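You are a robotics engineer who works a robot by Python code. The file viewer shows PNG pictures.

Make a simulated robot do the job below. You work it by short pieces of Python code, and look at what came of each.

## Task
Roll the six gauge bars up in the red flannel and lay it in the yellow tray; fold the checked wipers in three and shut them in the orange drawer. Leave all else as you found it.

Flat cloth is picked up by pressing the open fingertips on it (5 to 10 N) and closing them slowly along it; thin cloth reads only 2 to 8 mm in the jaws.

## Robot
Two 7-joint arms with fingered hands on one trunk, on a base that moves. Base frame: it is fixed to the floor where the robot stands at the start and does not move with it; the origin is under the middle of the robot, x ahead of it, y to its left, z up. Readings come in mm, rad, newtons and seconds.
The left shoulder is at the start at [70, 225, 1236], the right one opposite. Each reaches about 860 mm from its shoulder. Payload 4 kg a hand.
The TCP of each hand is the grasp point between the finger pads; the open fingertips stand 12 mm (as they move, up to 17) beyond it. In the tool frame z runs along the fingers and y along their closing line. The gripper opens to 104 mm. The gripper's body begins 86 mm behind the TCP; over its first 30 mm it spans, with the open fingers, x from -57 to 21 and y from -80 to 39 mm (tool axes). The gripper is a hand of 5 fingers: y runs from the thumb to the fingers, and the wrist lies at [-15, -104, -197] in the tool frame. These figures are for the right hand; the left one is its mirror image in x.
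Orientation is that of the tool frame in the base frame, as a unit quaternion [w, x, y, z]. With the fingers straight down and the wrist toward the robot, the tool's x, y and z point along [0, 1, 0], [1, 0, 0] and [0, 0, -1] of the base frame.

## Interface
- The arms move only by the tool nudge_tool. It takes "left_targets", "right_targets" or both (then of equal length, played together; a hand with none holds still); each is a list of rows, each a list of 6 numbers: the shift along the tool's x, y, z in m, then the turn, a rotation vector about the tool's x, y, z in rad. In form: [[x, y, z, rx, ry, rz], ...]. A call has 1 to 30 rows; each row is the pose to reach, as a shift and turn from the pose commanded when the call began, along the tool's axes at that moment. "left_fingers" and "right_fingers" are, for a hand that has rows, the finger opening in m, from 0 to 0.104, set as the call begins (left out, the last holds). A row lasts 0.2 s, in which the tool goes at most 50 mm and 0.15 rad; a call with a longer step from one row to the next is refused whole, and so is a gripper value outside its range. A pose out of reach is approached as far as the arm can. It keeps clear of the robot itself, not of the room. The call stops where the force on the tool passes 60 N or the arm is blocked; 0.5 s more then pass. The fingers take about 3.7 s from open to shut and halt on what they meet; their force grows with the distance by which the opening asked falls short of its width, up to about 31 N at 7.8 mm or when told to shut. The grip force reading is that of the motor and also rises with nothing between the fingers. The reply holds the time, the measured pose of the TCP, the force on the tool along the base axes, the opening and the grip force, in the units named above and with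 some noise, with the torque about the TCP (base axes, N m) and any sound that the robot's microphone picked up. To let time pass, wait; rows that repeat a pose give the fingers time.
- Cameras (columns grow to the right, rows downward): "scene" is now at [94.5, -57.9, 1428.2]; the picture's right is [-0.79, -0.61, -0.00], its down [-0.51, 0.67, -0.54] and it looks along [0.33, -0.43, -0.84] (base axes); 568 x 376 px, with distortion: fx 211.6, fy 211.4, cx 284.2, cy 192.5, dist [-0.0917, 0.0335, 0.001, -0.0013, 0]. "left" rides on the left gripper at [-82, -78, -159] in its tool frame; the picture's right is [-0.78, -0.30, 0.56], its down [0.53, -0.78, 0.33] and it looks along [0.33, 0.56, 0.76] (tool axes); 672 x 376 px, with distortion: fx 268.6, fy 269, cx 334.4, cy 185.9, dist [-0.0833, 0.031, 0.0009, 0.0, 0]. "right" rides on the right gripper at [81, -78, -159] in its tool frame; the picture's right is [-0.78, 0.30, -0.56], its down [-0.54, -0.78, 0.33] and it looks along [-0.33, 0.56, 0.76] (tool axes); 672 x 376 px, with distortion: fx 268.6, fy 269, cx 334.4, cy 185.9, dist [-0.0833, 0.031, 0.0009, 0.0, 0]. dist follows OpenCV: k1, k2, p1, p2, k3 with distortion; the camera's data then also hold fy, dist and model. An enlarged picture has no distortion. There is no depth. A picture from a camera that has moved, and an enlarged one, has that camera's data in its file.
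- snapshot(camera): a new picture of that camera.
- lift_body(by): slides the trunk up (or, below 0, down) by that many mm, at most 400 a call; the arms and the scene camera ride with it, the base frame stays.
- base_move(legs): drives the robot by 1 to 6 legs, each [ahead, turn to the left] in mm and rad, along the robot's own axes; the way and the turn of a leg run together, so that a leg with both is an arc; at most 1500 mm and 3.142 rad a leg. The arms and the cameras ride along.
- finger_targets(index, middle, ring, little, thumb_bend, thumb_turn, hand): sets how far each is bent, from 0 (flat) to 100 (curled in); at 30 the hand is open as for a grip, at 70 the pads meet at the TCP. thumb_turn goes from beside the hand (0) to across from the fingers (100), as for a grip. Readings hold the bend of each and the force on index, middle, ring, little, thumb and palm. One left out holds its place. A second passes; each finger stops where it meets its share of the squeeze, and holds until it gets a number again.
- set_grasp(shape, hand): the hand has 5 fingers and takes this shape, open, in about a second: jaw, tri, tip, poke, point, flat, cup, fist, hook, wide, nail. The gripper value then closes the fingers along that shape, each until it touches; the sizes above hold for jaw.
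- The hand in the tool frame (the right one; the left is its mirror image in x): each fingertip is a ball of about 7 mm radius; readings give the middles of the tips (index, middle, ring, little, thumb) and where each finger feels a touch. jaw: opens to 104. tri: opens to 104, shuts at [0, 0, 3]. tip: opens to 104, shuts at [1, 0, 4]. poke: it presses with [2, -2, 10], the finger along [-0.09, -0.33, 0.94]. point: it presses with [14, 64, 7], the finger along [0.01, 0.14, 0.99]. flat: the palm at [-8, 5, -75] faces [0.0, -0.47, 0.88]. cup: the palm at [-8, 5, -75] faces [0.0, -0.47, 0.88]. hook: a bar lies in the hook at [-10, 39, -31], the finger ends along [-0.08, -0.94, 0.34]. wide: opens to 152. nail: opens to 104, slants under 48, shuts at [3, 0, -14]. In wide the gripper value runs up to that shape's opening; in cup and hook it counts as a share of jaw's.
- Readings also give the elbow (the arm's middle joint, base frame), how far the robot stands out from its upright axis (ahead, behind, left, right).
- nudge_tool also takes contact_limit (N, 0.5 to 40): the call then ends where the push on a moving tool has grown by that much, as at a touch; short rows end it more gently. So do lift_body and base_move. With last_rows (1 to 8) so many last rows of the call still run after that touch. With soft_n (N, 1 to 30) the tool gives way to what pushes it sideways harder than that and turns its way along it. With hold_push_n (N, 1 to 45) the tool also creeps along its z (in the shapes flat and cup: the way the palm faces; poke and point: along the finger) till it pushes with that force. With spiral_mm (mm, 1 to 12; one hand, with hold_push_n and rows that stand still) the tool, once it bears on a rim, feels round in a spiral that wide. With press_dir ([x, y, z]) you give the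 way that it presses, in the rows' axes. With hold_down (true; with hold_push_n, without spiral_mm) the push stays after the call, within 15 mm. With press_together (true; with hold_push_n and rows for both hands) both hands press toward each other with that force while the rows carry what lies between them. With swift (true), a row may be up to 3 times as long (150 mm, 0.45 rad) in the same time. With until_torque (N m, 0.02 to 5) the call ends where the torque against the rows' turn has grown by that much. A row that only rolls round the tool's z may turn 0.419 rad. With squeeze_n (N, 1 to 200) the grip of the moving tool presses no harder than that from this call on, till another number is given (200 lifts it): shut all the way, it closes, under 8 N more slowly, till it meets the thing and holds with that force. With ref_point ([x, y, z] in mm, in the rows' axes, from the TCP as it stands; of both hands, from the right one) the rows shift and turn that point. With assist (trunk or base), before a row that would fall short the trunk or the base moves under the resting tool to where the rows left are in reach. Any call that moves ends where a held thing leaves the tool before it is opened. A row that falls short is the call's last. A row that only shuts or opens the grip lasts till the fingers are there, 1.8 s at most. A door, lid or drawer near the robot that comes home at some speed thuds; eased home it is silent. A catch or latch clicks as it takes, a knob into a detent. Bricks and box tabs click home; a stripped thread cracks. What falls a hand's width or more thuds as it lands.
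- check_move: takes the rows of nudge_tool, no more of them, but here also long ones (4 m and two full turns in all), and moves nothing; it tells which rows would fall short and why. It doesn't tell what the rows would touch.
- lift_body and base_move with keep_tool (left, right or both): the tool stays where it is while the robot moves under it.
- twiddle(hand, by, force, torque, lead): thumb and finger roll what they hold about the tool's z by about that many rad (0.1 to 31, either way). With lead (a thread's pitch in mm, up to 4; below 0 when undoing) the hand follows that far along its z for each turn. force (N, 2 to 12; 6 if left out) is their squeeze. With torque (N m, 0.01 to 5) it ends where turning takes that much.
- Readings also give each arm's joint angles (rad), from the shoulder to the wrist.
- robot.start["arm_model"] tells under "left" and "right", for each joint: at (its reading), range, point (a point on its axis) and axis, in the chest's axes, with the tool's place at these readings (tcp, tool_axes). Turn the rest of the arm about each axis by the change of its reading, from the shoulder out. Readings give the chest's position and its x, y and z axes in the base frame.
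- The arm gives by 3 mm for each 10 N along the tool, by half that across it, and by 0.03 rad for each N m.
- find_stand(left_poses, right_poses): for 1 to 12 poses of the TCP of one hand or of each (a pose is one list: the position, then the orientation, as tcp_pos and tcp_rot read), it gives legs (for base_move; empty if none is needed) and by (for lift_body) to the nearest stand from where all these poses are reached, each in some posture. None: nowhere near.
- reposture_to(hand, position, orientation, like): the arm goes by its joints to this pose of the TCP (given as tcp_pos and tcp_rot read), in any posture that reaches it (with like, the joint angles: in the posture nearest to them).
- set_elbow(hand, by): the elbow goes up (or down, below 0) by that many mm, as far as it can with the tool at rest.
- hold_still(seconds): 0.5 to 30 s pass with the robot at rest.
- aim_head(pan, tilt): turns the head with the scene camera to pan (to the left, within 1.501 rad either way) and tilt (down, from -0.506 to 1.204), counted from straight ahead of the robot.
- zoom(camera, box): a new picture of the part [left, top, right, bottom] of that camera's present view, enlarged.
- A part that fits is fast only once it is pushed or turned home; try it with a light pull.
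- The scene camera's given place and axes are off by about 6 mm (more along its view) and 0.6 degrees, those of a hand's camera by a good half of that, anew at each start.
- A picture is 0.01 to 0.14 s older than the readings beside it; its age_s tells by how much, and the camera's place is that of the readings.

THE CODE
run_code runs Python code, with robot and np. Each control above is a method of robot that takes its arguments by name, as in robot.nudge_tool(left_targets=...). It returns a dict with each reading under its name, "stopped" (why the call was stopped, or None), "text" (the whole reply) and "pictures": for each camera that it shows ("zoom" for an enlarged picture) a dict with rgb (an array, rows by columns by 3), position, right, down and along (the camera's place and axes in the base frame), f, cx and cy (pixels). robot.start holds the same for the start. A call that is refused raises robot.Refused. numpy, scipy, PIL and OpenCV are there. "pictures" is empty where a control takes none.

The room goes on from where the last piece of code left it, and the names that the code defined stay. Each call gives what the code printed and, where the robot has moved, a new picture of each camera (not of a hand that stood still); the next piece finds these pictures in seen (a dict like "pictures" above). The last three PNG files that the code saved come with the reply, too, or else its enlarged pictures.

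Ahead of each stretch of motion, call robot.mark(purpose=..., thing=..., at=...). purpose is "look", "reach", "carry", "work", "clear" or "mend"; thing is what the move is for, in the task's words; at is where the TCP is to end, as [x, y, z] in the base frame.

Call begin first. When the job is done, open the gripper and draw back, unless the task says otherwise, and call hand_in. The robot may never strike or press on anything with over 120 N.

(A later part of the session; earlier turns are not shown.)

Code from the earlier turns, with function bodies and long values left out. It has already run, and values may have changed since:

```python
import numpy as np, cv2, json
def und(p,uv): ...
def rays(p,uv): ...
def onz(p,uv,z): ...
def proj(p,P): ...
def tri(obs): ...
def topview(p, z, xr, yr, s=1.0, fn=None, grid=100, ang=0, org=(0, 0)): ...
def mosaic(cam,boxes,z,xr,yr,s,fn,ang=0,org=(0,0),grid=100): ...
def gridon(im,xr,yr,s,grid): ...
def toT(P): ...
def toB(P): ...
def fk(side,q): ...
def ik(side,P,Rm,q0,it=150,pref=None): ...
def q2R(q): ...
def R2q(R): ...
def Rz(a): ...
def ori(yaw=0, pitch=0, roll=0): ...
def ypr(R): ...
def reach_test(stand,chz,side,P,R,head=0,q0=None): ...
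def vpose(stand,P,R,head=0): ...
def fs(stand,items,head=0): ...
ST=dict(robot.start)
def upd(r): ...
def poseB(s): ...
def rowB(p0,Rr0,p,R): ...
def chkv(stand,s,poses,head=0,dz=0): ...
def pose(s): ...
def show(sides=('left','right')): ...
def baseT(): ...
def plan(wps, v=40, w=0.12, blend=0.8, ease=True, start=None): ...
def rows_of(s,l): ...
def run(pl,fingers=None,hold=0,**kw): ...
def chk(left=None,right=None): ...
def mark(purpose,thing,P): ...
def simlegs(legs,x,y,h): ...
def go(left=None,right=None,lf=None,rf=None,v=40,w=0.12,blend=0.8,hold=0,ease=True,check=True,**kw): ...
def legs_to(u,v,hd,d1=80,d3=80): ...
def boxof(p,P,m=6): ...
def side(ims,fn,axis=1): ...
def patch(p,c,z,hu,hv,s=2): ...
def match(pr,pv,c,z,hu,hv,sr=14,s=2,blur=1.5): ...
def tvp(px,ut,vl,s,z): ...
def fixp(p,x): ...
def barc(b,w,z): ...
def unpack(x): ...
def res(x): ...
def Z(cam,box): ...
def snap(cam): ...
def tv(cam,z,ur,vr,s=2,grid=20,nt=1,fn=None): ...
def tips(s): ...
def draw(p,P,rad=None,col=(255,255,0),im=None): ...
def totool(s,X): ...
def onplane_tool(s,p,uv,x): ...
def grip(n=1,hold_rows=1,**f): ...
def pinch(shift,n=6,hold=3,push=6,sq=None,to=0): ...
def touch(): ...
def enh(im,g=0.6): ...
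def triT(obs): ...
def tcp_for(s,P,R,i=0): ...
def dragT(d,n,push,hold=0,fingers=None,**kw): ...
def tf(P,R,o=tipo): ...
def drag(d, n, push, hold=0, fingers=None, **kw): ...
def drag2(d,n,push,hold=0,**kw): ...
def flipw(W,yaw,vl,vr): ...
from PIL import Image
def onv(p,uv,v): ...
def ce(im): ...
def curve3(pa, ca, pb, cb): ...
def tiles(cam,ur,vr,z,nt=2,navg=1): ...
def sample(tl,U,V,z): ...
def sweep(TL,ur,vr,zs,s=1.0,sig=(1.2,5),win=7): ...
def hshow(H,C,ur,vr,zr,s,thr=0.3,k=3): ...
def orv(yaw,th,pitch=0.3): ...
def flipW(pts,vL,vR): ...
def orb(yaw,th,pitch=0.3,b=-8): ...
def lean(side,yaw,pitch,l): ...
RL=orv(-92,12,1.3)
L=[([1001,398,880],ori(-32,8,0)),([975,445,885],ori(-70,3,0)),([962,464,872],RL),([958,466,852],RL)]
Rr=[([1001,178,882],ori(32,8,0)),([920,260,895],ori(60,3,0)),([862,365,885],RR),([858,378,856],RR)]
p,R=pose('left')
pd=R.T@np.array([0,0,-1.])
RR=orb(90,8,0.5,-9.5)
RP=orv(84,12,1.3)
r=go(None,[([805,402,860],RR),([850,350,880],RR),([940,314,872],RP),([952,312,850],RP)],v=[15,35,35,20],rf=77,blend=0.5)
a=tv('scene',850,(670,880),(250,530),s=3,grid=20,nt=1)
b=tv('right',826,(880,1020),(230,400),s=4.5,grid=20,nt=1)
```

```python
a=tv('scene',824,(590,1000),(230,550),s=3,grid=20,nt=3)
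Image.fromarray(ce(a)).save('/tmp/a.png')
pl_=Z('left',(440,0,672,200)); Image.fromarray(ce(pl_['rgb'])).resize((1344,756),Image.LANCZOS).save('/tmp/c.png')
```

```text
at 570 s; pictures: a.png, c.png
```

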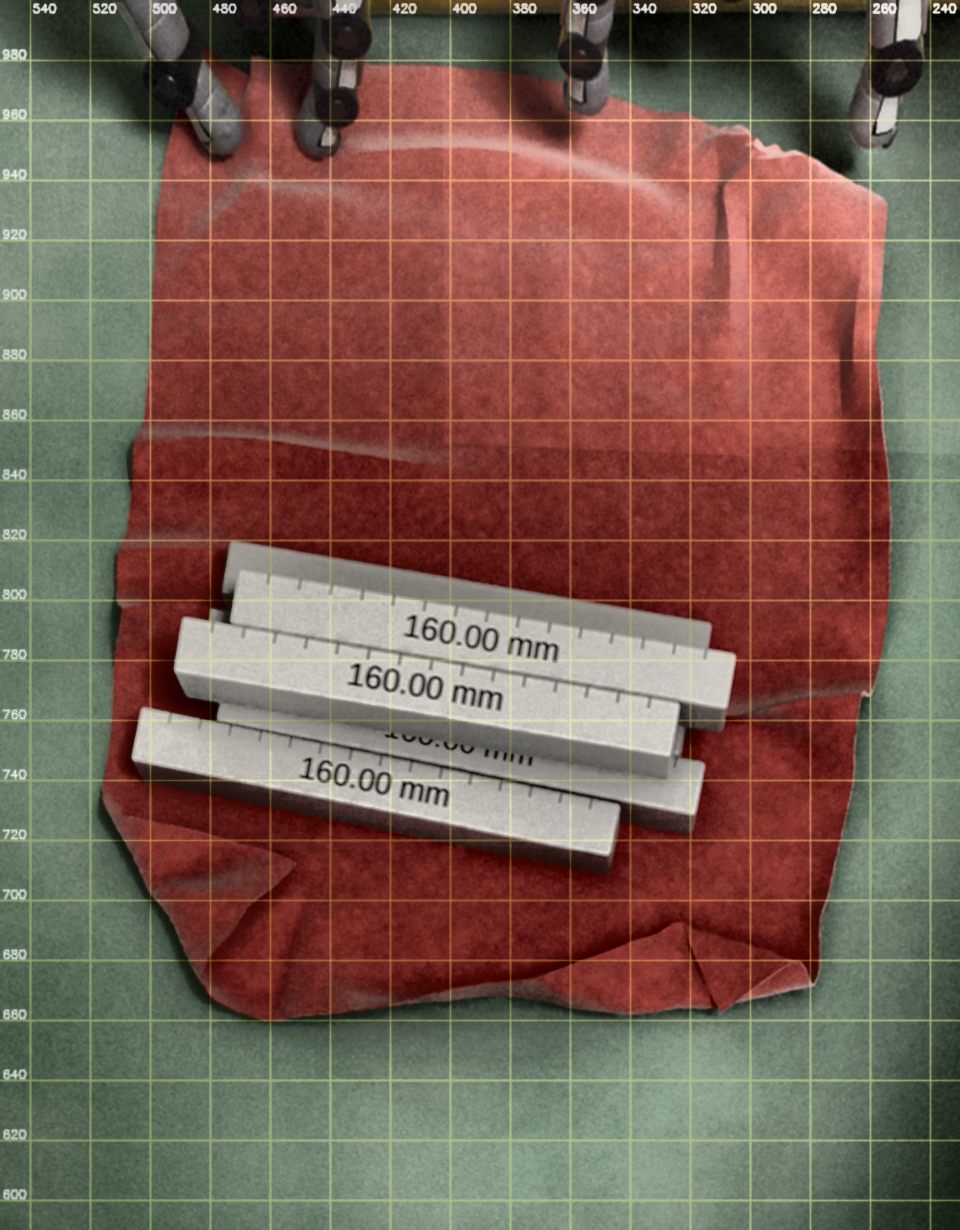

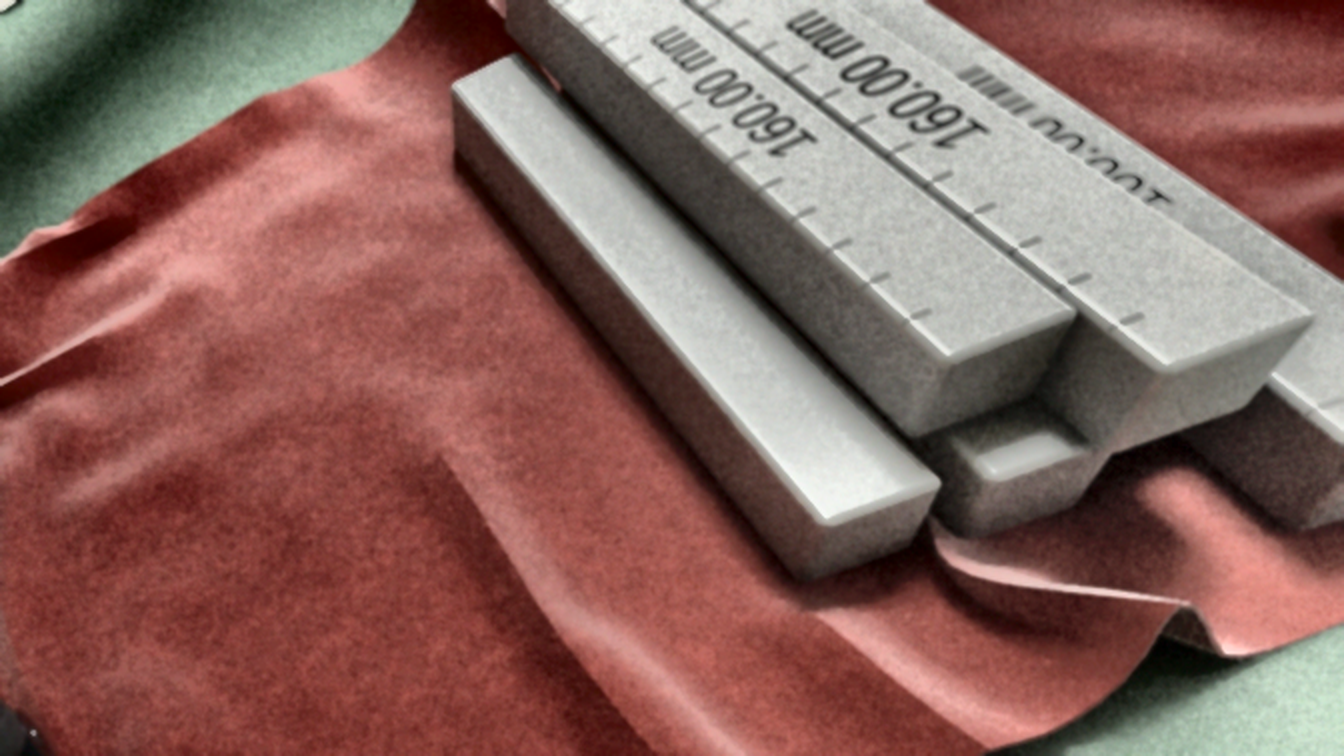

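```python
mark('mend','red flannel',[958,314,833])
RP=orv(84,2,1.0)
r=go(None,[([936,316,846],RP),([934,317,835.5],RP)],v=12,rf=56)
p,R=pose('right');pd=R.T@np.array([0,0,-1.])
r=upd(robot.nudge_tool(right_targets=[[0,0,0,0,0,0]]*3,hold_push_n=6,press_dir=[float(x) for x in pd],hold_down=True))
r=drag2({'left':(21,-3,0),'right':(27,-4,0)},6,6)
show(['left','right'])
a=tv('scene',824,(620,1020),(230,550),s=2.6,grid=20,nt=2)
Image.fromarray(ce(a)).save('/tmp/a.png')
pl_=Z('left',(440,0,672,200)); Image.fromarray(ce(pl_['rgb'])).resize((1008,567),Image.LANCZOS).save('/tmp/c.png')
```

```text
t 573.8 stopped None
left [976.9 463.2 831.6] ypr [-91.5   1.9 -12.2] open 21.1 grip 0.3 F [-2.2  0.8  8. ] ff [1.5, 0.0, 0.0, 0.1, 5.9, 0.0] elb [ 738.  640. 1059.] q [1.09, 0.25, -0.87, 0.6, 1.57, -1.51, -1.32]
right [958.7 313.3 831.8] ypr [83.8  0.5  2.3] open 32.8 grip 0.7 F [-1.4  0.2  4.7] ff [0.2, 0.0, 0.0, 0.0, 0.1, 0.1] elb [ 707.   48. 1062.] q [1.12, 0.28, -1.24, 0.98, 1.67, -1.12, -1.01]
  > left joints allow a turn about the tool's z of: [0.0, -3.142]
  > right joints allow a turn about the tool's z of: [3.142, -0.524]
at 574 s; pictures: scene, right, left, a.png, c.png
```

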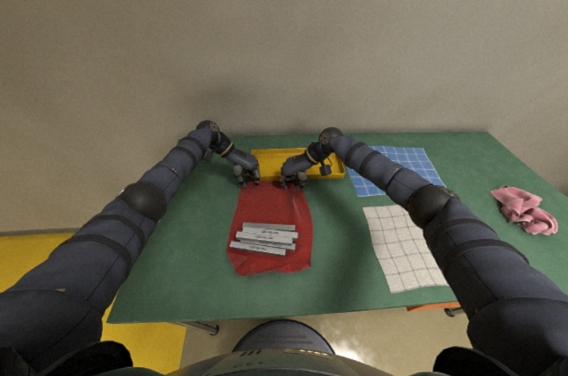

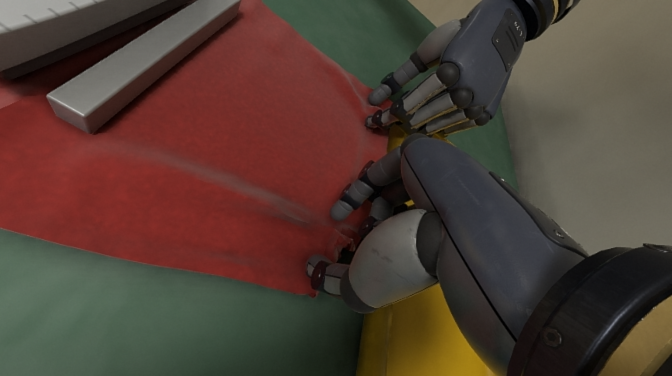

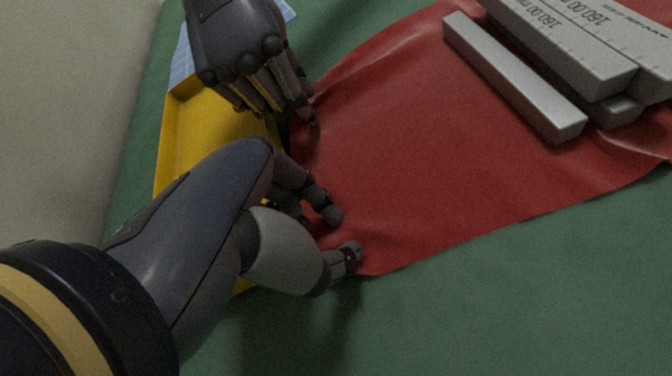

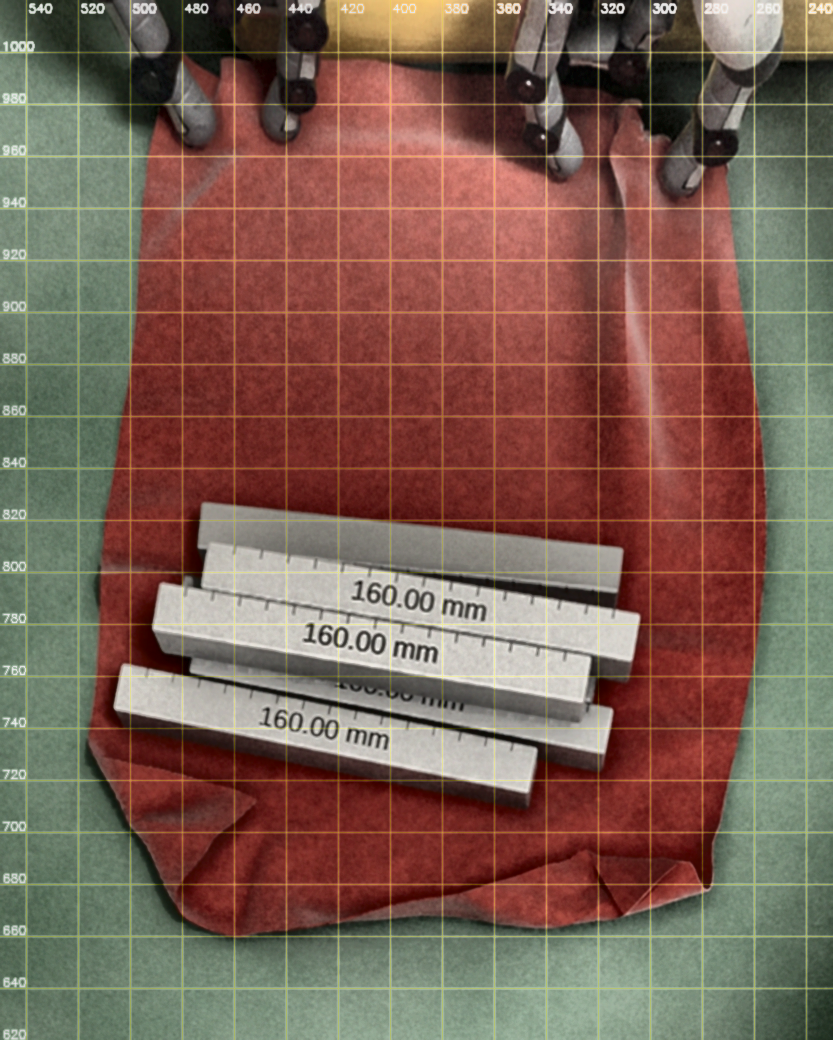

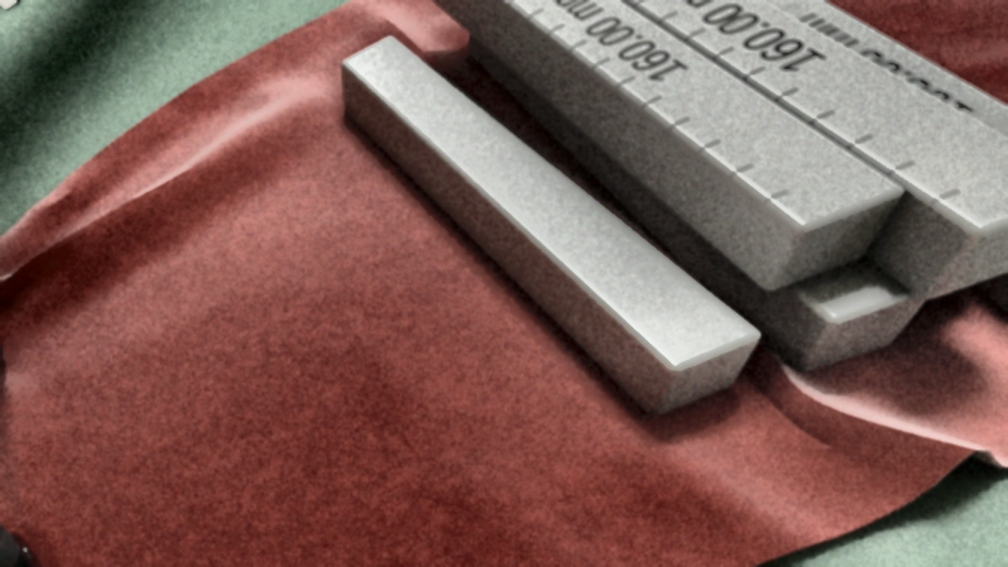

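```python
mark('mend','gauge bars',[744,470,846.5])
RLe=orb(-90,5,27,-11); RRp=orb(90,8,0.5,-11)
L=[([975,464,862],None),([860,490,900],orb(-90,5,14,-6)),([756,499,885],RLe),([749.5,497,860],RLe)]
Rr=[([957,313,862],None),([850,305,905],orb(90,5,0.5,-8)),([715,315,895],RRp),([695,325,872],RRp)]
r=go(L,Rr,lf=32,rf=60,v=[20,45,45,22],w=0.14)
show(['left','right']);print(tips('left').round(0)[[0,4]],tips('right').round(0)[[0,4]])
a=tv('left',840,(670,860),(300,550),s=3,grid=20,nt=2)
b=tv('scene',840,(670,860),(300,550),s=3,grid=20,nt=2)
side([a,b],'/tmp/b.png',1)
```

```text
t 576.8 stopped None
left [751.6 497.6 855.8] ypr [-98.5  26.6  -5.5] open 33.1 grip 0.1 F [1.1 0.  0.3] ff [0.1, 0.0, 0.1, 0.0, 0.1, 0.0] elb [540. 822. 985.] q [0.31, 0.84, -0.53, 1.78, 1.96, -1.3, -1.3]
right [696.7 324.4 867.4] ypr [79.2  0.5  8. ] open 57.7 grip 0.1 F [ 0.3 -0.4  0.5] ff [0.0, 0.0, 0.0, 0.0, 0.1, 0.1] elb [ 618.  -82. 1050.] q [0.95, 0.74, -1.35, 2.16, 1.27, -0.99, -0.09]
  > left joints allow a turn about the tool's z of: [2.269, -3.491]
  > right joints allow a turn about the tool's z of: [1.571, -3.316]
[[748. 475. 862.]
 [754. 518. 843.]] [[703. 361. 864.]
 [690. 287. 863.]]
at 577 s; pictures: scene, right, left, b.png
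```

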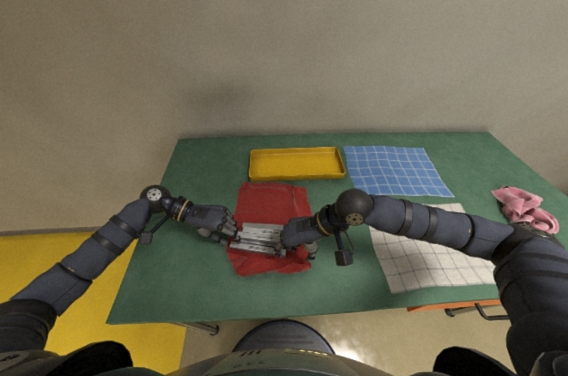

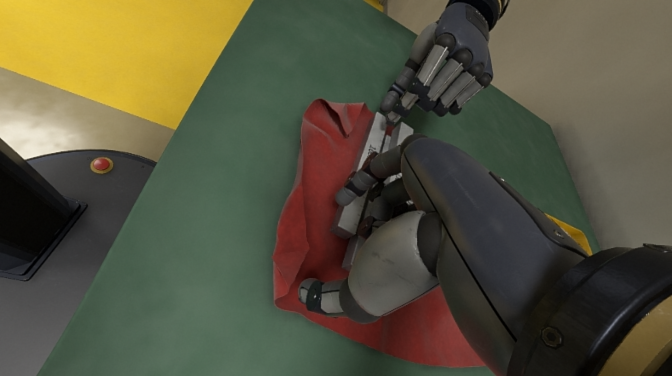

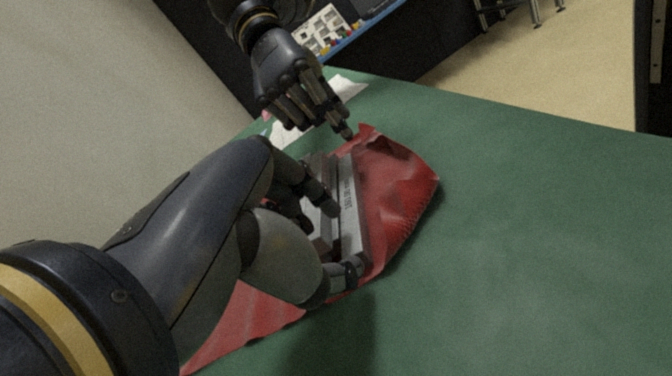

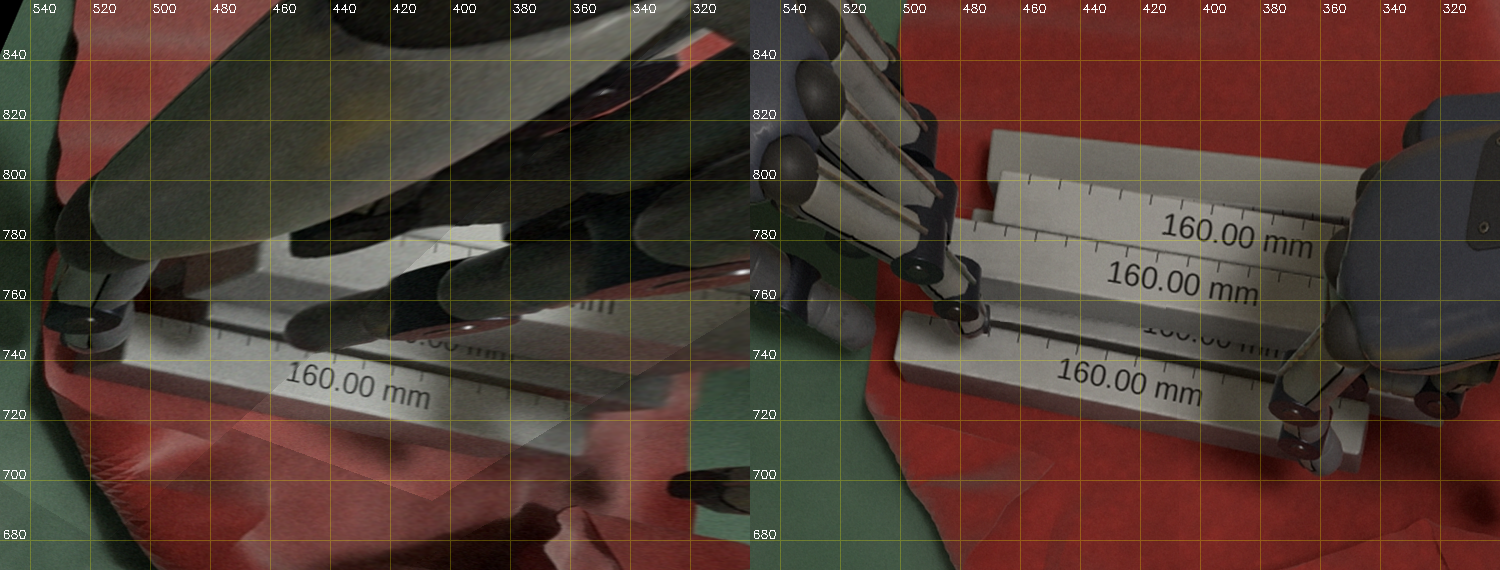

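```python
RLe=orb(-90,5,27,-11)
r=go([([747.5,497,846.5],RLe),([741.5,466,846.5],RLe)],None,v=[10,9],blend=0.4)
print(r['stopped']);show(['left']);print(ST['chest position'])
RLp=orb(-90,8,0.5,-11)
L=[([741,471,860],RLe),([716,460,862],orb(-90,8,8,-11)),([714,452,841],RLp)]
Rr=[([695,335,868],RRp),([694,350,860],RRp),([695,353,841],RRp)]
r=go(L,Rr,lf=36,rf=36,v=[15,20,12],blend=0.5)
show(['left','right']);print(tips('left').round(0)[[0,4]],tips('right').round(0)[[0,4]])
a=tv('right',840,(660,860),(270,530),s=3,grid=20,nt=1)
b=tv('scene',840,(660,860),(270,530),s=3,grid=20,nt=1)
side([a,b],'/tmp/b.png',1)
```

```text
None
t 578.3 stopped None
left [741.6 466.1 845.5] ypr [-98.5  26.6  -5.5] open 30.4 grip 0.0 F [1.7 1.8 0.9] ff [0.0, 0.1, 0.0, 0.1, 0.5, 0.0] elb [541. 810. 972.] q [0.3, 0.79, -0.58, 1.81, 1.89, -1.24, -1.25]
  > left joints allow a turn about the tool's z of: [2.443, -3.491]
[477.4, 190.9, 1196.2]
t 580.3 stopped None
left [713.7 451.8 841.6] ypr [-100.7    0.9   -8. ] open 33.9 grip 0.1 F [ 1.9 -0.6  0.5] ff [0.0, 0.0, 0.1, 0.0, 0.0, 0.0] elb [591. 794. 985.] q [0.52, 0.75, -0.83, 2.02, 1.45, -1.37, -0.74]
right [695.2 352.4 840.7] ypr [78.6  0.5  8. ] open 38.2 grip 0.1 F [-0.3 -0.7 -0.6] ff [0.0, 0.0, 0.0, 0.1, 0.0, 0.0] elb [ 626.  -57. 1029.] q [0.9, 0.65, -1.39, 2.1, 1.17, -0.97, -0.05]
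  > left joints allow a turn about the tool's z of: [2.967, -1.92]
  > right joints allow a turn about the tool's z of: [1.571, -3.316]
[[708. 428. 838.]
 [719. 478. 839.]] [[701. 377. 836.]
 [690. 328. 837.]]
at 580 s; pictures: scene, right, left, b.png
```

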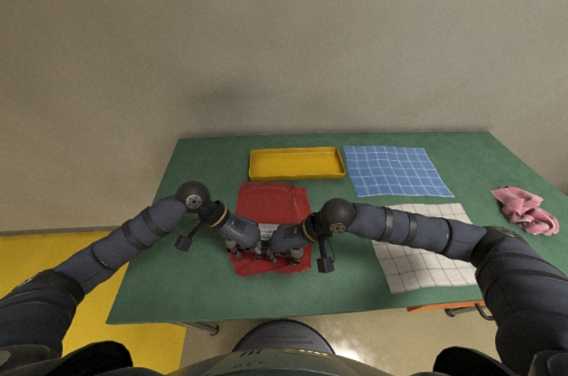

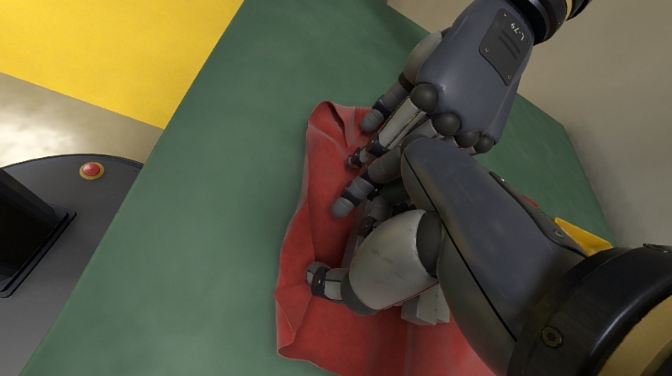

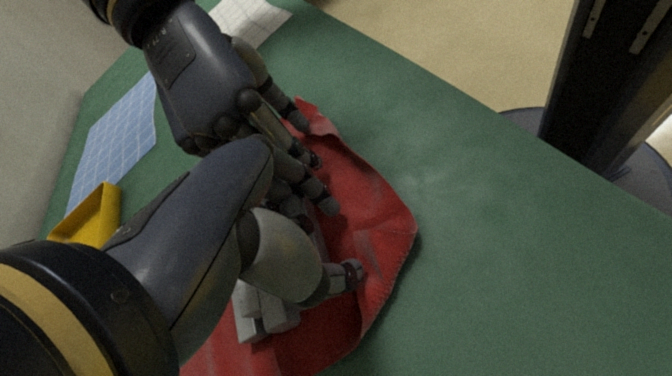

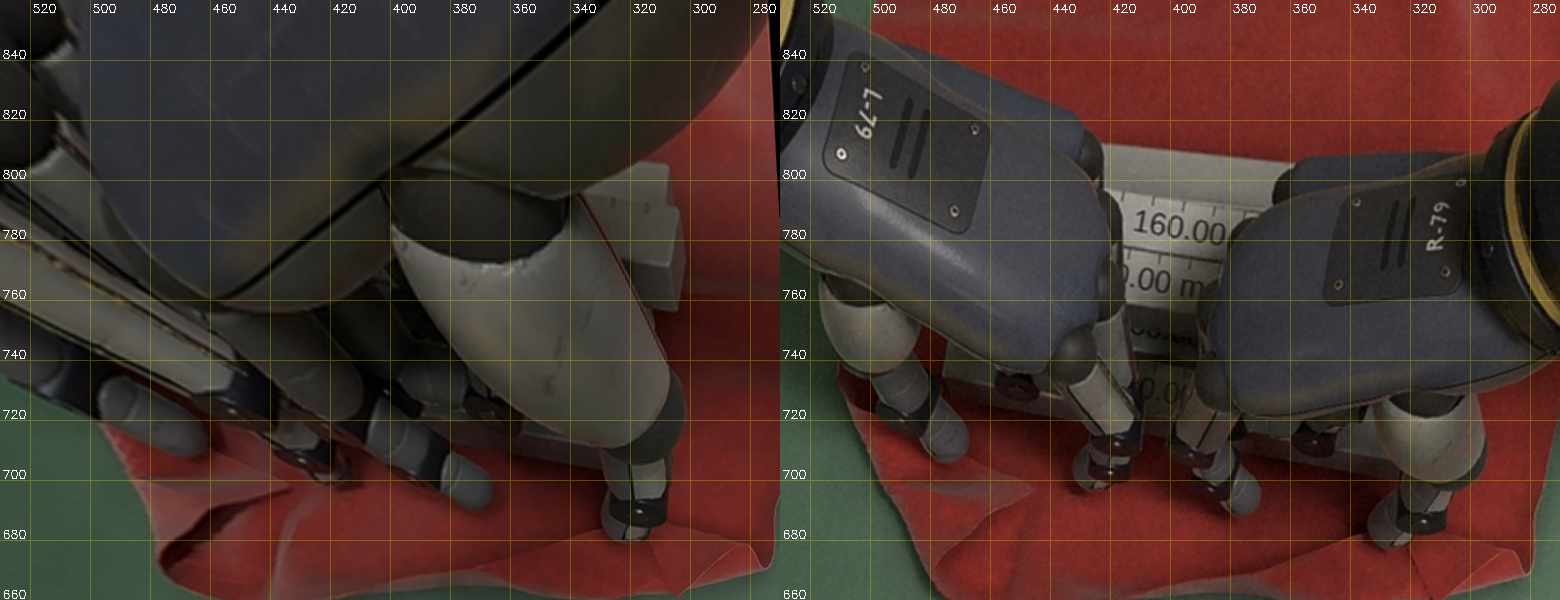

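```python
mark('work','gauge bars',[751,397,840])
r=go([([719,448,840],RLp),([755,445,840],orb(-90,8,0.5,-5))],[([700,350,840],RRp),([746.3,346,840],orb(90,8,0.5,-5))],v=6,contact_limit=14)
show(['left','right']);print(tips('left').round(0)[[0,4]],tips('right').round(0)[[0,4]])
a=tv('scene',824,(620,1020),(230,550),s=2.6,grid=20,nt=2)
Image.fromarray(ce(a)).save('/tmp/a.png')
```

```text
t 583.1 stopped None
left [754.6 444.8 840.2] ypr [-95.3   0.5  -8. ] open 37.1 grip 0.0 F [-2.5 -1.   0.3] ff [0.0, 0.0, 0.1, 0.1, 1.3, 0.0] elb [607. 780. 983.] q [0.58, 0.7, -0.82, 1.91, 1.43, -1.36, -0.71]
right [746.3 346.2 840.4] ypr [84.8  0.5  8.1] open 35.5 grip 1.2 F [-0.4 -0.2 -0.6] ff [0.3, 0.1, 0.0, 0.0, 1.0, 0.1] elb [ 647.  -44. 1042.] q [0.98, 0.6, -1.38, 1.89, 1.42, -0.99, -0.35]
  > left joints allow a turn about the tool's z of: [2.793, -1.92]
  > right joints allow a turn about the tool's z of: [2.793, -2.967]
[[752. 420. 836.]
 [756. 471. 837.]] [[747. 371. 837.]
 [742. 323. 837.]]
at 583 s; pictures: scene, right, left, a.png
```

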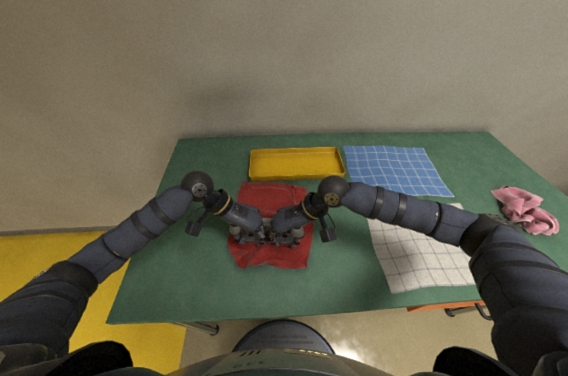

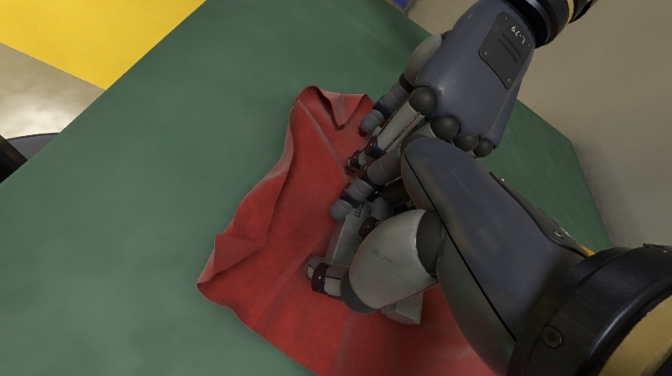

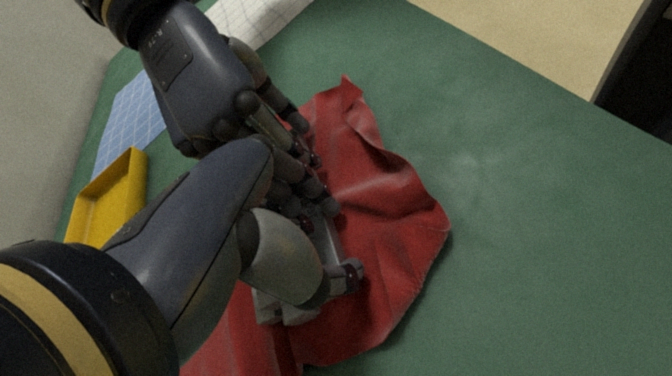

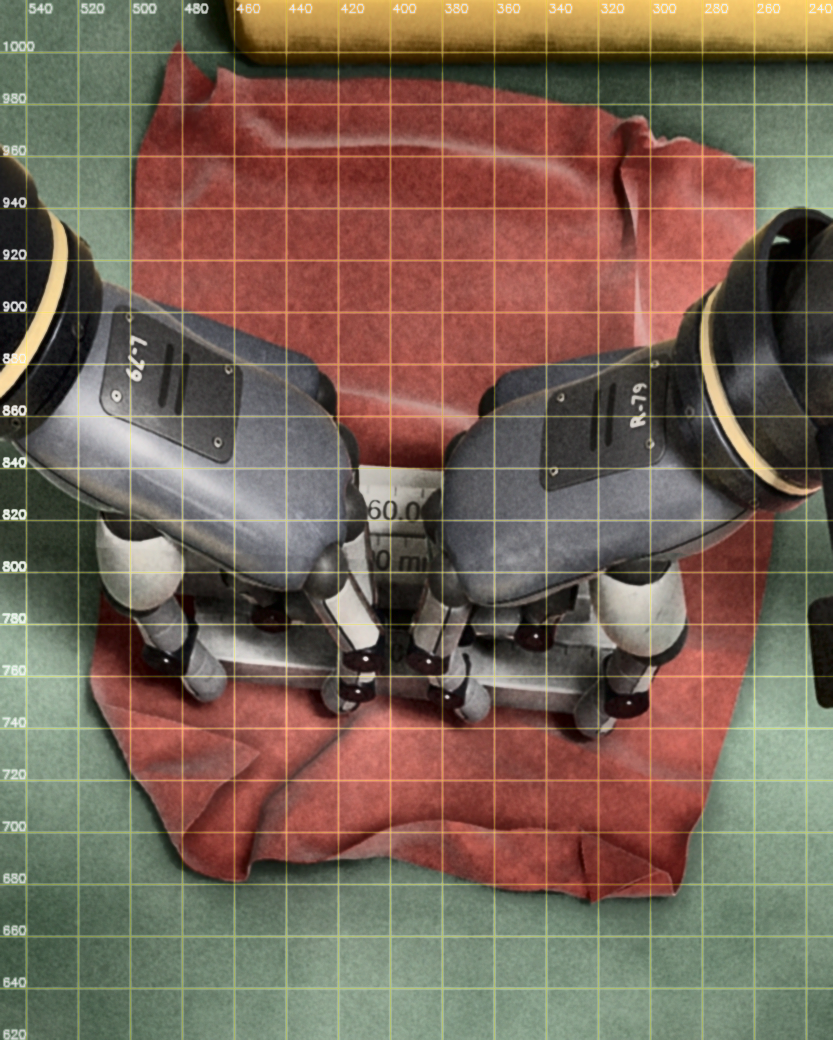

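```python
mark('work','red flannel',[675,330,856])
Rl=orb(-90,10,1.3,-3); Rr_=orb(90,10,1.3,-3)
L=[([742,449,848],None),([730,535,885],Rl),([728,537,885],Rl),([722,537,885],Rl),([715,510,882],Rl),([707,460,870],Rl),([705,450,858],Rl)]
Rr=[([734,349,846],None),([720,420,841],Rr_),([712,423,834.8],Rr_),([672,420,834.8],Rr_),([660,380,834.8],Rr_),([657,305,834.8],Rr_),([672,322,858],Rr_)]
r=go(L,Rr,lf=42,rf=41,v=[12,25,10,14,15,16,18],blend=0.5)
show(['left','right']);print(tips('left').round(0)[[0,4]],tips('right').round(0)[[0,4]])
a=tv('scene',824,(620,1020),(230,550),s=2.6,grid=20,nt=2)
Image.fromarray(ce(a)).save('/tmp/a.png')
```

```text
t 587.5 stopped None
left [705.  449.6 858. ] ypr [-92.6   1.2 -10.1] open 42.5 grip 0.1 F [0.7 0.4 0.9] ff [0.0, 0.0, 0.0, 0.0, 0.1, 0.0] elb [583. 805. 991.] q [0.51, 0.79, -0.8, 2.11, 1.43, -1.32, -0.56]
right [672.4 322.1 858.3] ypr [87.   1.5  9.9] open 41.7 grip 0.1 F [ 0.  -0.3 -1.6] ff [0.0, 0.1, 0.0, 0.0, 0.0, 0.1] elb [ 616.  -85. 1051.] q [0.95, 0.76, -1.4, 2.15, 1.39, -0.97, -0.26]
  > left joints allow a turn about the tool's z of: [2.967, -1.745]
  > right joints allow a turn about the tool's z of: [2.618, -3.142]
[[703. 421. 854.]
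 [706. 479. 855.]] [[673. 349. 855.]
 [670. 294. 855.]]
at 588 s; pictures: scene, right, left, a.png
```

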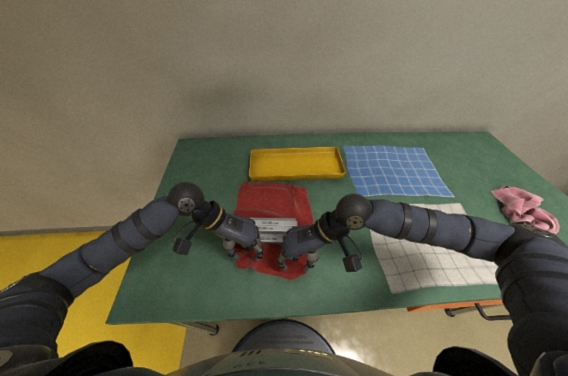

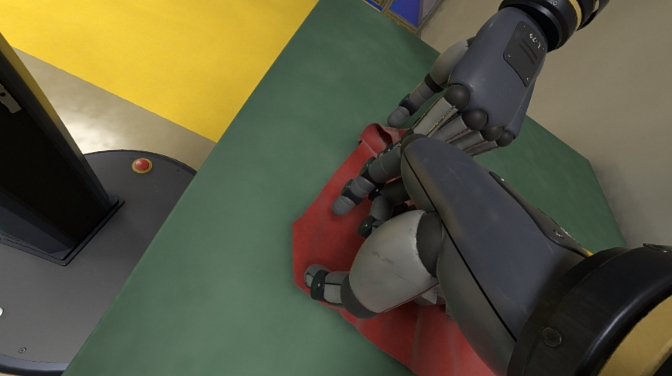

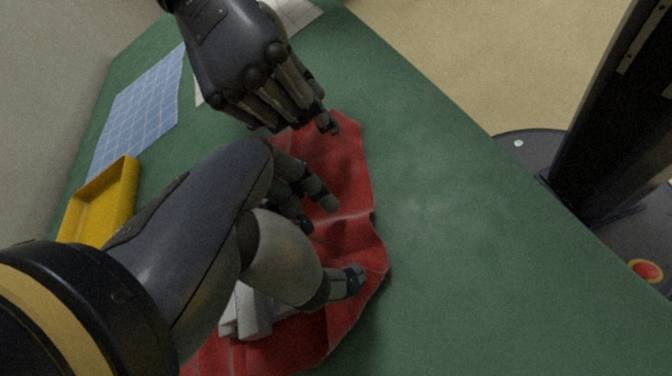

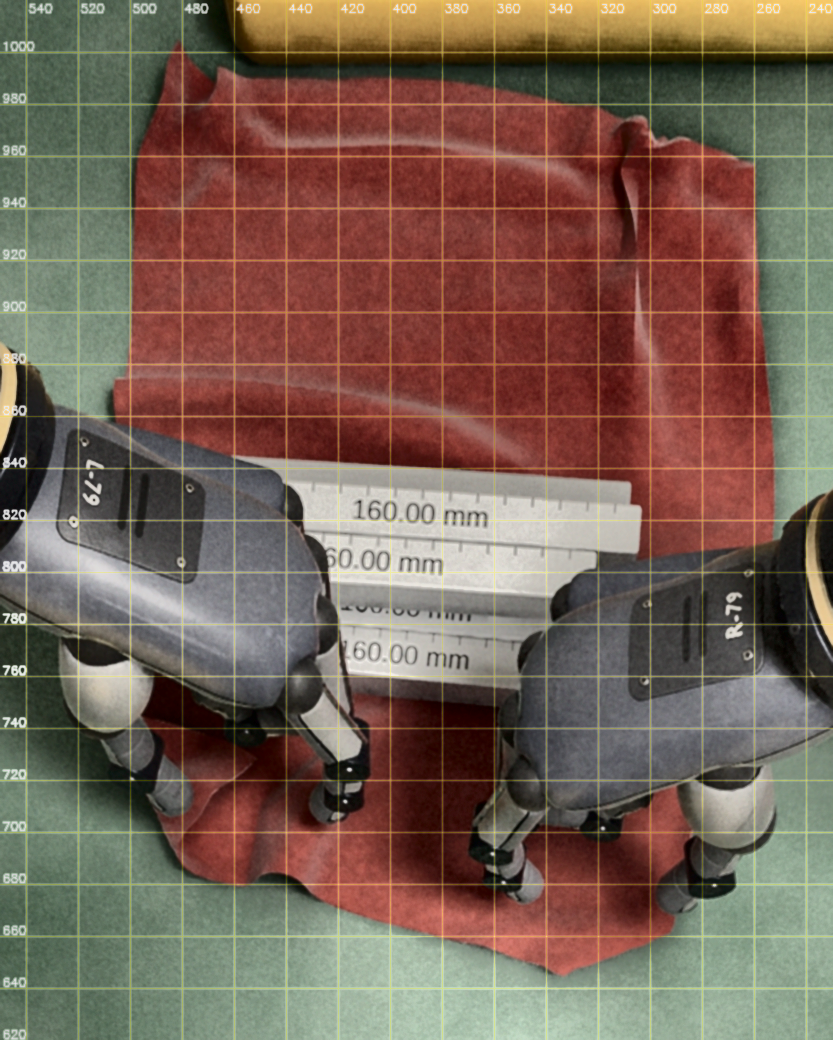

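```python
mark('reach','red flannel',[686,390,834])
Rl=orb(-90,-5,1.3,-6); Rr_=orb(90,-5,1.3,-6)
r=go([([699,446,846],Rl),([698,446,835.5],Rl)],[([672,334,846],Rr_),([671,334,835.5],Rr_)],lf=34,rf=34,v=12,hold=1)
r=grip(n=4,left=34,right=34,hold_push_n=6)
r=pinch({'left':0,'right':0},n=6,hold=3,push=6,sq=10)
show(['left','right'])
mark('work','red flannel',[789,384,874])
r=go([([708,443,855],orb(-90,0,1.3,-5))],[([681,336,860],orb(90,0,1.3,-5))],v=10)
show(['left','right'])
side([ce(Z('left',(250,150,450,330))['rgb']),ce(Z('right',(220,150,420,330))['rgb'])],'/tmp/a.png',1)
```

```text
t 594.1 stopped None
left [698.5 445.9 833.3] ypr [-96.2   1.2   5.2] open 0.0 grip 9.4 F [-0.3 -0.6  6.8] ff [0.0, 0.1, 0.0, 0.0, 1.5, 0.0] elb [553. 820. 989.] q [0.39, 0.85, -0.84, 2.24, 1.17, -1.14, -0.66]
right [671.  334.1 830.7] ypr [84.3  1.3 -5. ] open 12.9 grip 9.6 F [-0.5  0.3  5.6] ff [1.0, 0.0, 0.0, 0.1, 1.2, 0.0] elb [ 601.  -79. 1026.] q [0.84, 0.74, -1.46, 2.27, 0.86, -0.94, -0.05]
  > left joints allow a turn about the tool's z of: [4.014, -2.443]
  > right joints allow a turn about the tool's z of: [2.269, -4.014]
t 595.5 stopped None
left [708.9 443.4 852.1] ypr [-95.3   1.4   0. ] open 0.0 grip 10.3 F [ 1.9  0.1 -1. ] ff [0.0, 0.0, 0.1, 0.1, 0.0, 0.0] elb [573. 811. 990.] q [0.47, 0.81, -0.82, 2.19, 1.29, -1.24, -0.61]
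right [681.7 335.3 856.9] ypr [84.8  1.   0.1] open 12.9 grip 10.0 F [-2.2 -2.3 -1.2] ff [0.0, 0.0, 0.1, 0.0, 0.0, 0.0] elb [ 619.  -76. 1043.] q [0.93, 0.72, -1.42, 2.23, 1.09, -0.97, -0.1]
  > left joints allow a turn about the tool's z of: [3.316, -2.443]
  > right joints allow a turn about the tool's z of: [1.571, -3.491]
at 596 s; pictures: scene, right, left, a.png
```

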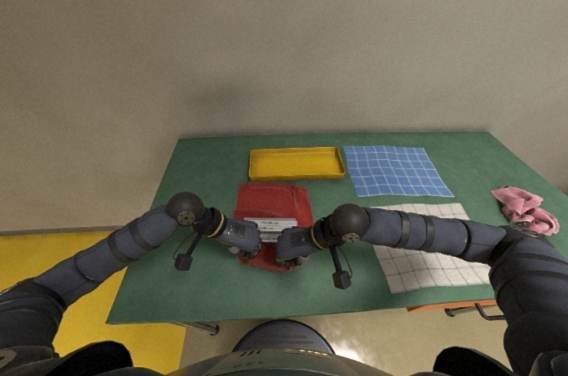

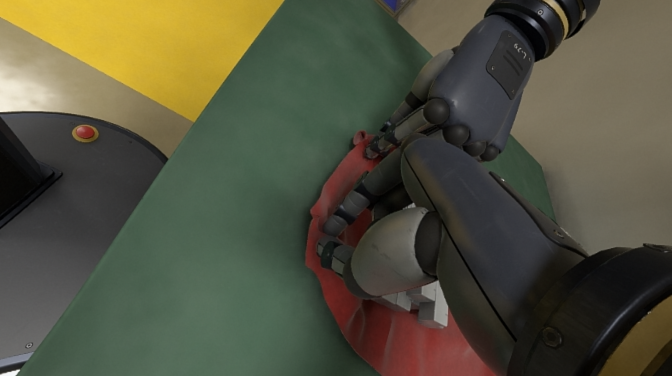

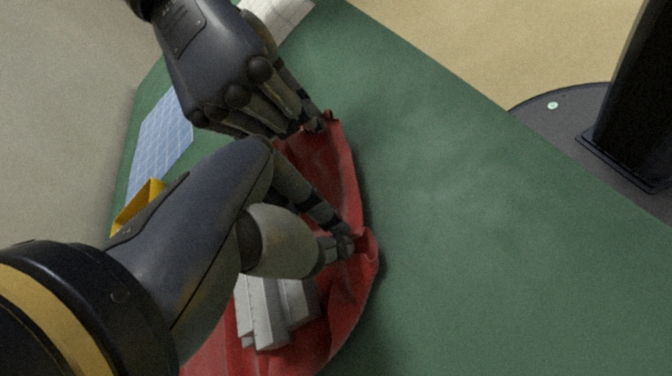

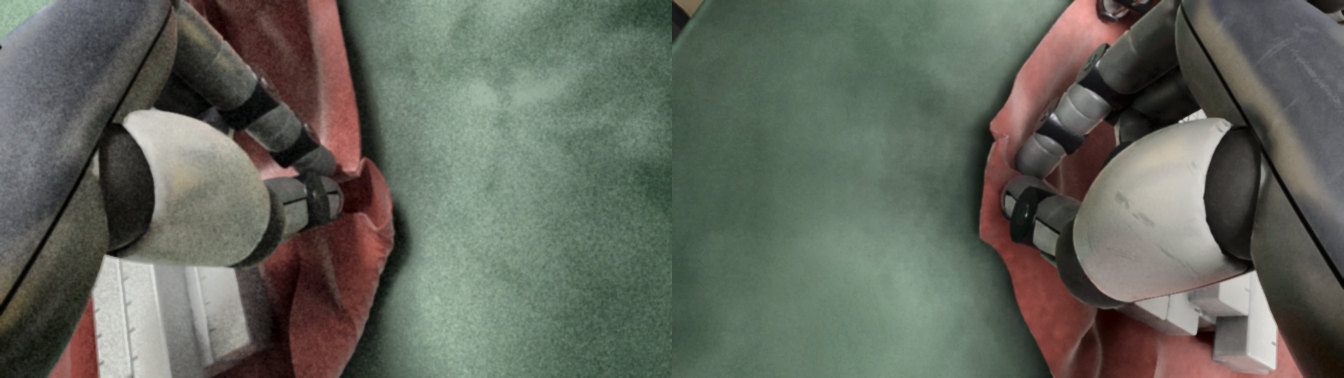

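```python
print(tips('right').round(1)[[0,4]], tips('left').round(1)[[0,4]])
a=ce(Z('left',(280,85,380,165))['rgb']);b=ce(Z('right',(270,190,390,290))['rgb']);c=ce(Z('scene',(230,230,330,290))['rgb'])
side([a,b,c],'/tmp/a.png',0)
```

```text
[[679.7 342.2 854.5]
 [681.1 328.9 855.3]] [[706.1 438.5 847.6]
 [712.2 451.  848.1]]
Traceback (most recent call last):
  File "code226", line 3, in <module>
    side([a,b,c],'/tmp/a.png',0)
    ~~~~^^^^^^^^^^^^^^^^^^^^^^^^
  File "code16", line 20, in side
    def side(ims,fn,axis=1): Image.fromarray(np.concatenate(ims,axis)).save(fn)
                                             ~~~~~~~~~~~~~~^^^^^^^^^^
ValueError: all the input array dimensions except for the concatenation axis must match exactly, but along dimension 1, the array at index 0 has size 672 and the array at index 2 has size 568
at 596 s; pictures: 1617_zoom.png, 1618_zoom.png, 1619_zoom.png
```

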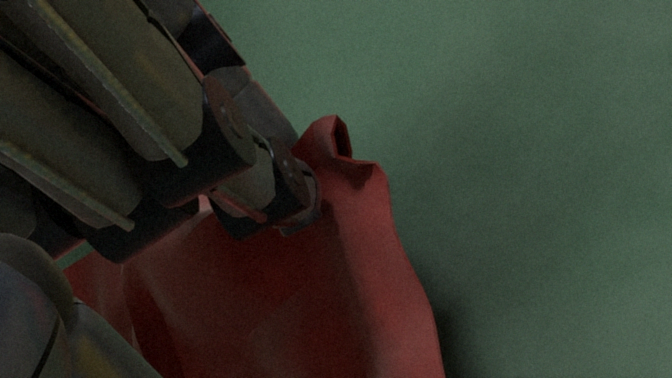

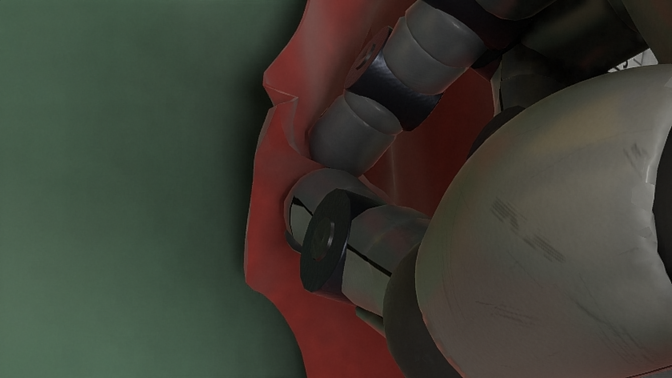

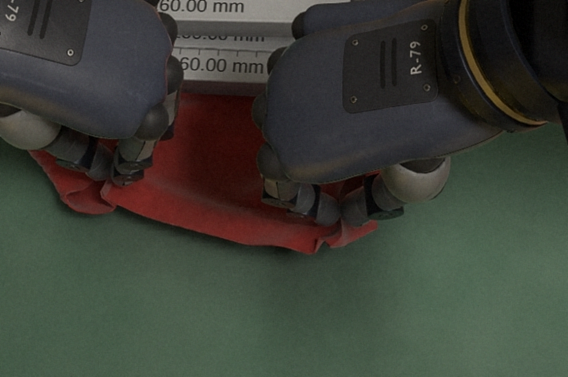

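```python
pL=Z('left',(280,85,380,165));pR=Z('right',(270,190,390,290));pS=Z('scene',(230,230,330,290))
print(triT([(pR,(272,100)),(pS,(318,243))]))
print(triT([(pR,(263,82)),(pS,(311,254))]))
print(triT([(pR,(263,82)),(pL,(378,164))]))
```

```text
(array([667.1, 345.7, 844.6]), array([0.9, 0.9]))
(array([663.6, 349. , 843.5]), array([1.9, 1.9]))
(array([661.2, 346.6, 847.7]), array([2.4, 2.4]))
at 596 s; pictures: 1620_zoom.png, 1621_zoom.png, 1622_zoom.png
```

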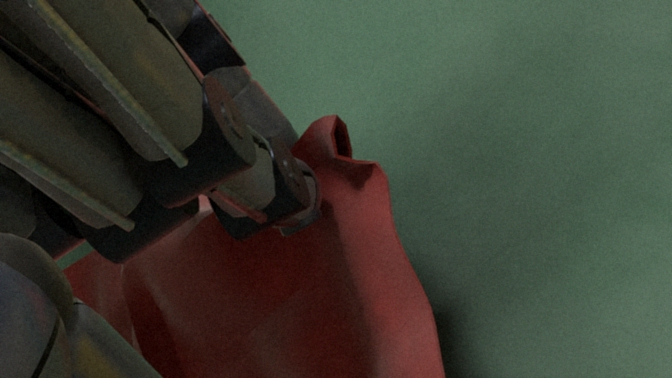

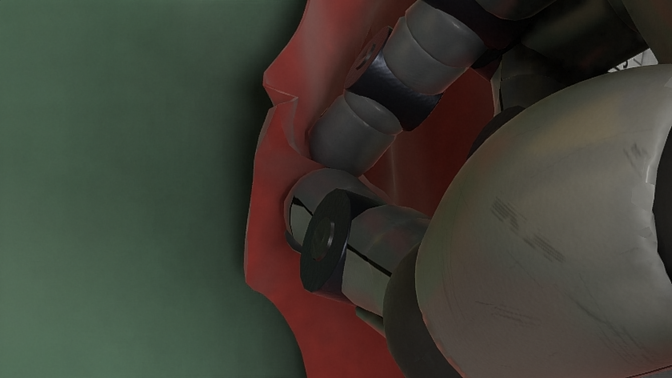

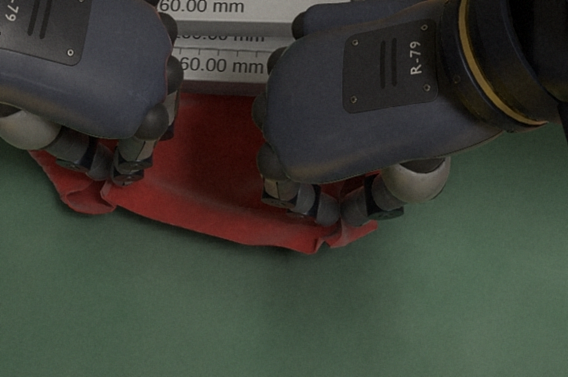

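```python
def tp(u,z,th,v): return [u+9*np.sin(np.radians(th)),v,z+9*np.cos(np.radians(th))]
L=[(tp(730,868,10,439),orb(-90,10,1.3,-5)),(tp(757,875,22,437),orb(-90,22,1.3,-4)),(tp(777,871,33,435),orb(-90,33,1.3,-4)),(tp(786,866,40,434),orb(-90,40,1.3,-4))]
Rr=[(tp(713,884,10,337),orb(90,10,1.3,-5)),(tp(749,894,22,336),orb(90,22,1.3,-4)),(tp(780,884,33,334),orb(90,33,1.3,-4)),(tp(797,867,40,333),orb(90,40,1.3,-4))]
r=go(L,Rr,v=14,w=0.09,blend=0.5)
show(['left','right'])
a=ce(Z('left',(230,130,470,330))['rgb']);b=ce(Z('right',(200,130,440,330))['rgb'])
side([a,b],'/tmp/a.png',1)
c=ce(Z('scene',(215,205,335,285))['rgb']);Image.fromarray(c).resize((1136,754)).save('/tmp/c.png')
```

```text
t 598.6 stopped None
left [791.4 434.2 873. ] ypr [-92.8   1.2 -39.9] open 0.0 grip 9.1 F [-0.4 -0.3 -0.6] ff [0.0, 0.0, 0.0, 0.0, 0.0, 0.0] elb [677. 708. 997.] q [0.81, 0.46, -0.86, 1.33, 1.78, -1.71, -0.63]
right [802.9 333.9 874. ] ypr [85.2  1.1 39.9] open 12.9 grip 9.6 F [ 0.6 -0.3 -0.3] ff [0.0, 0.0, 0.0, 0.0, 0.1, 0.1] elb [ 690.   22. 1048.] q [1.06, 0.37, -1.28, 1.21, 2.03, -1.43, -0.63]
  > left joints allow a turn about the tool's z of: [0.873, -3.665]
  > right joints allow a turn about the tool's z of: [3.316, -0.873]
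at 599 s; pictures: scene, right, left, a.png, c.png
```

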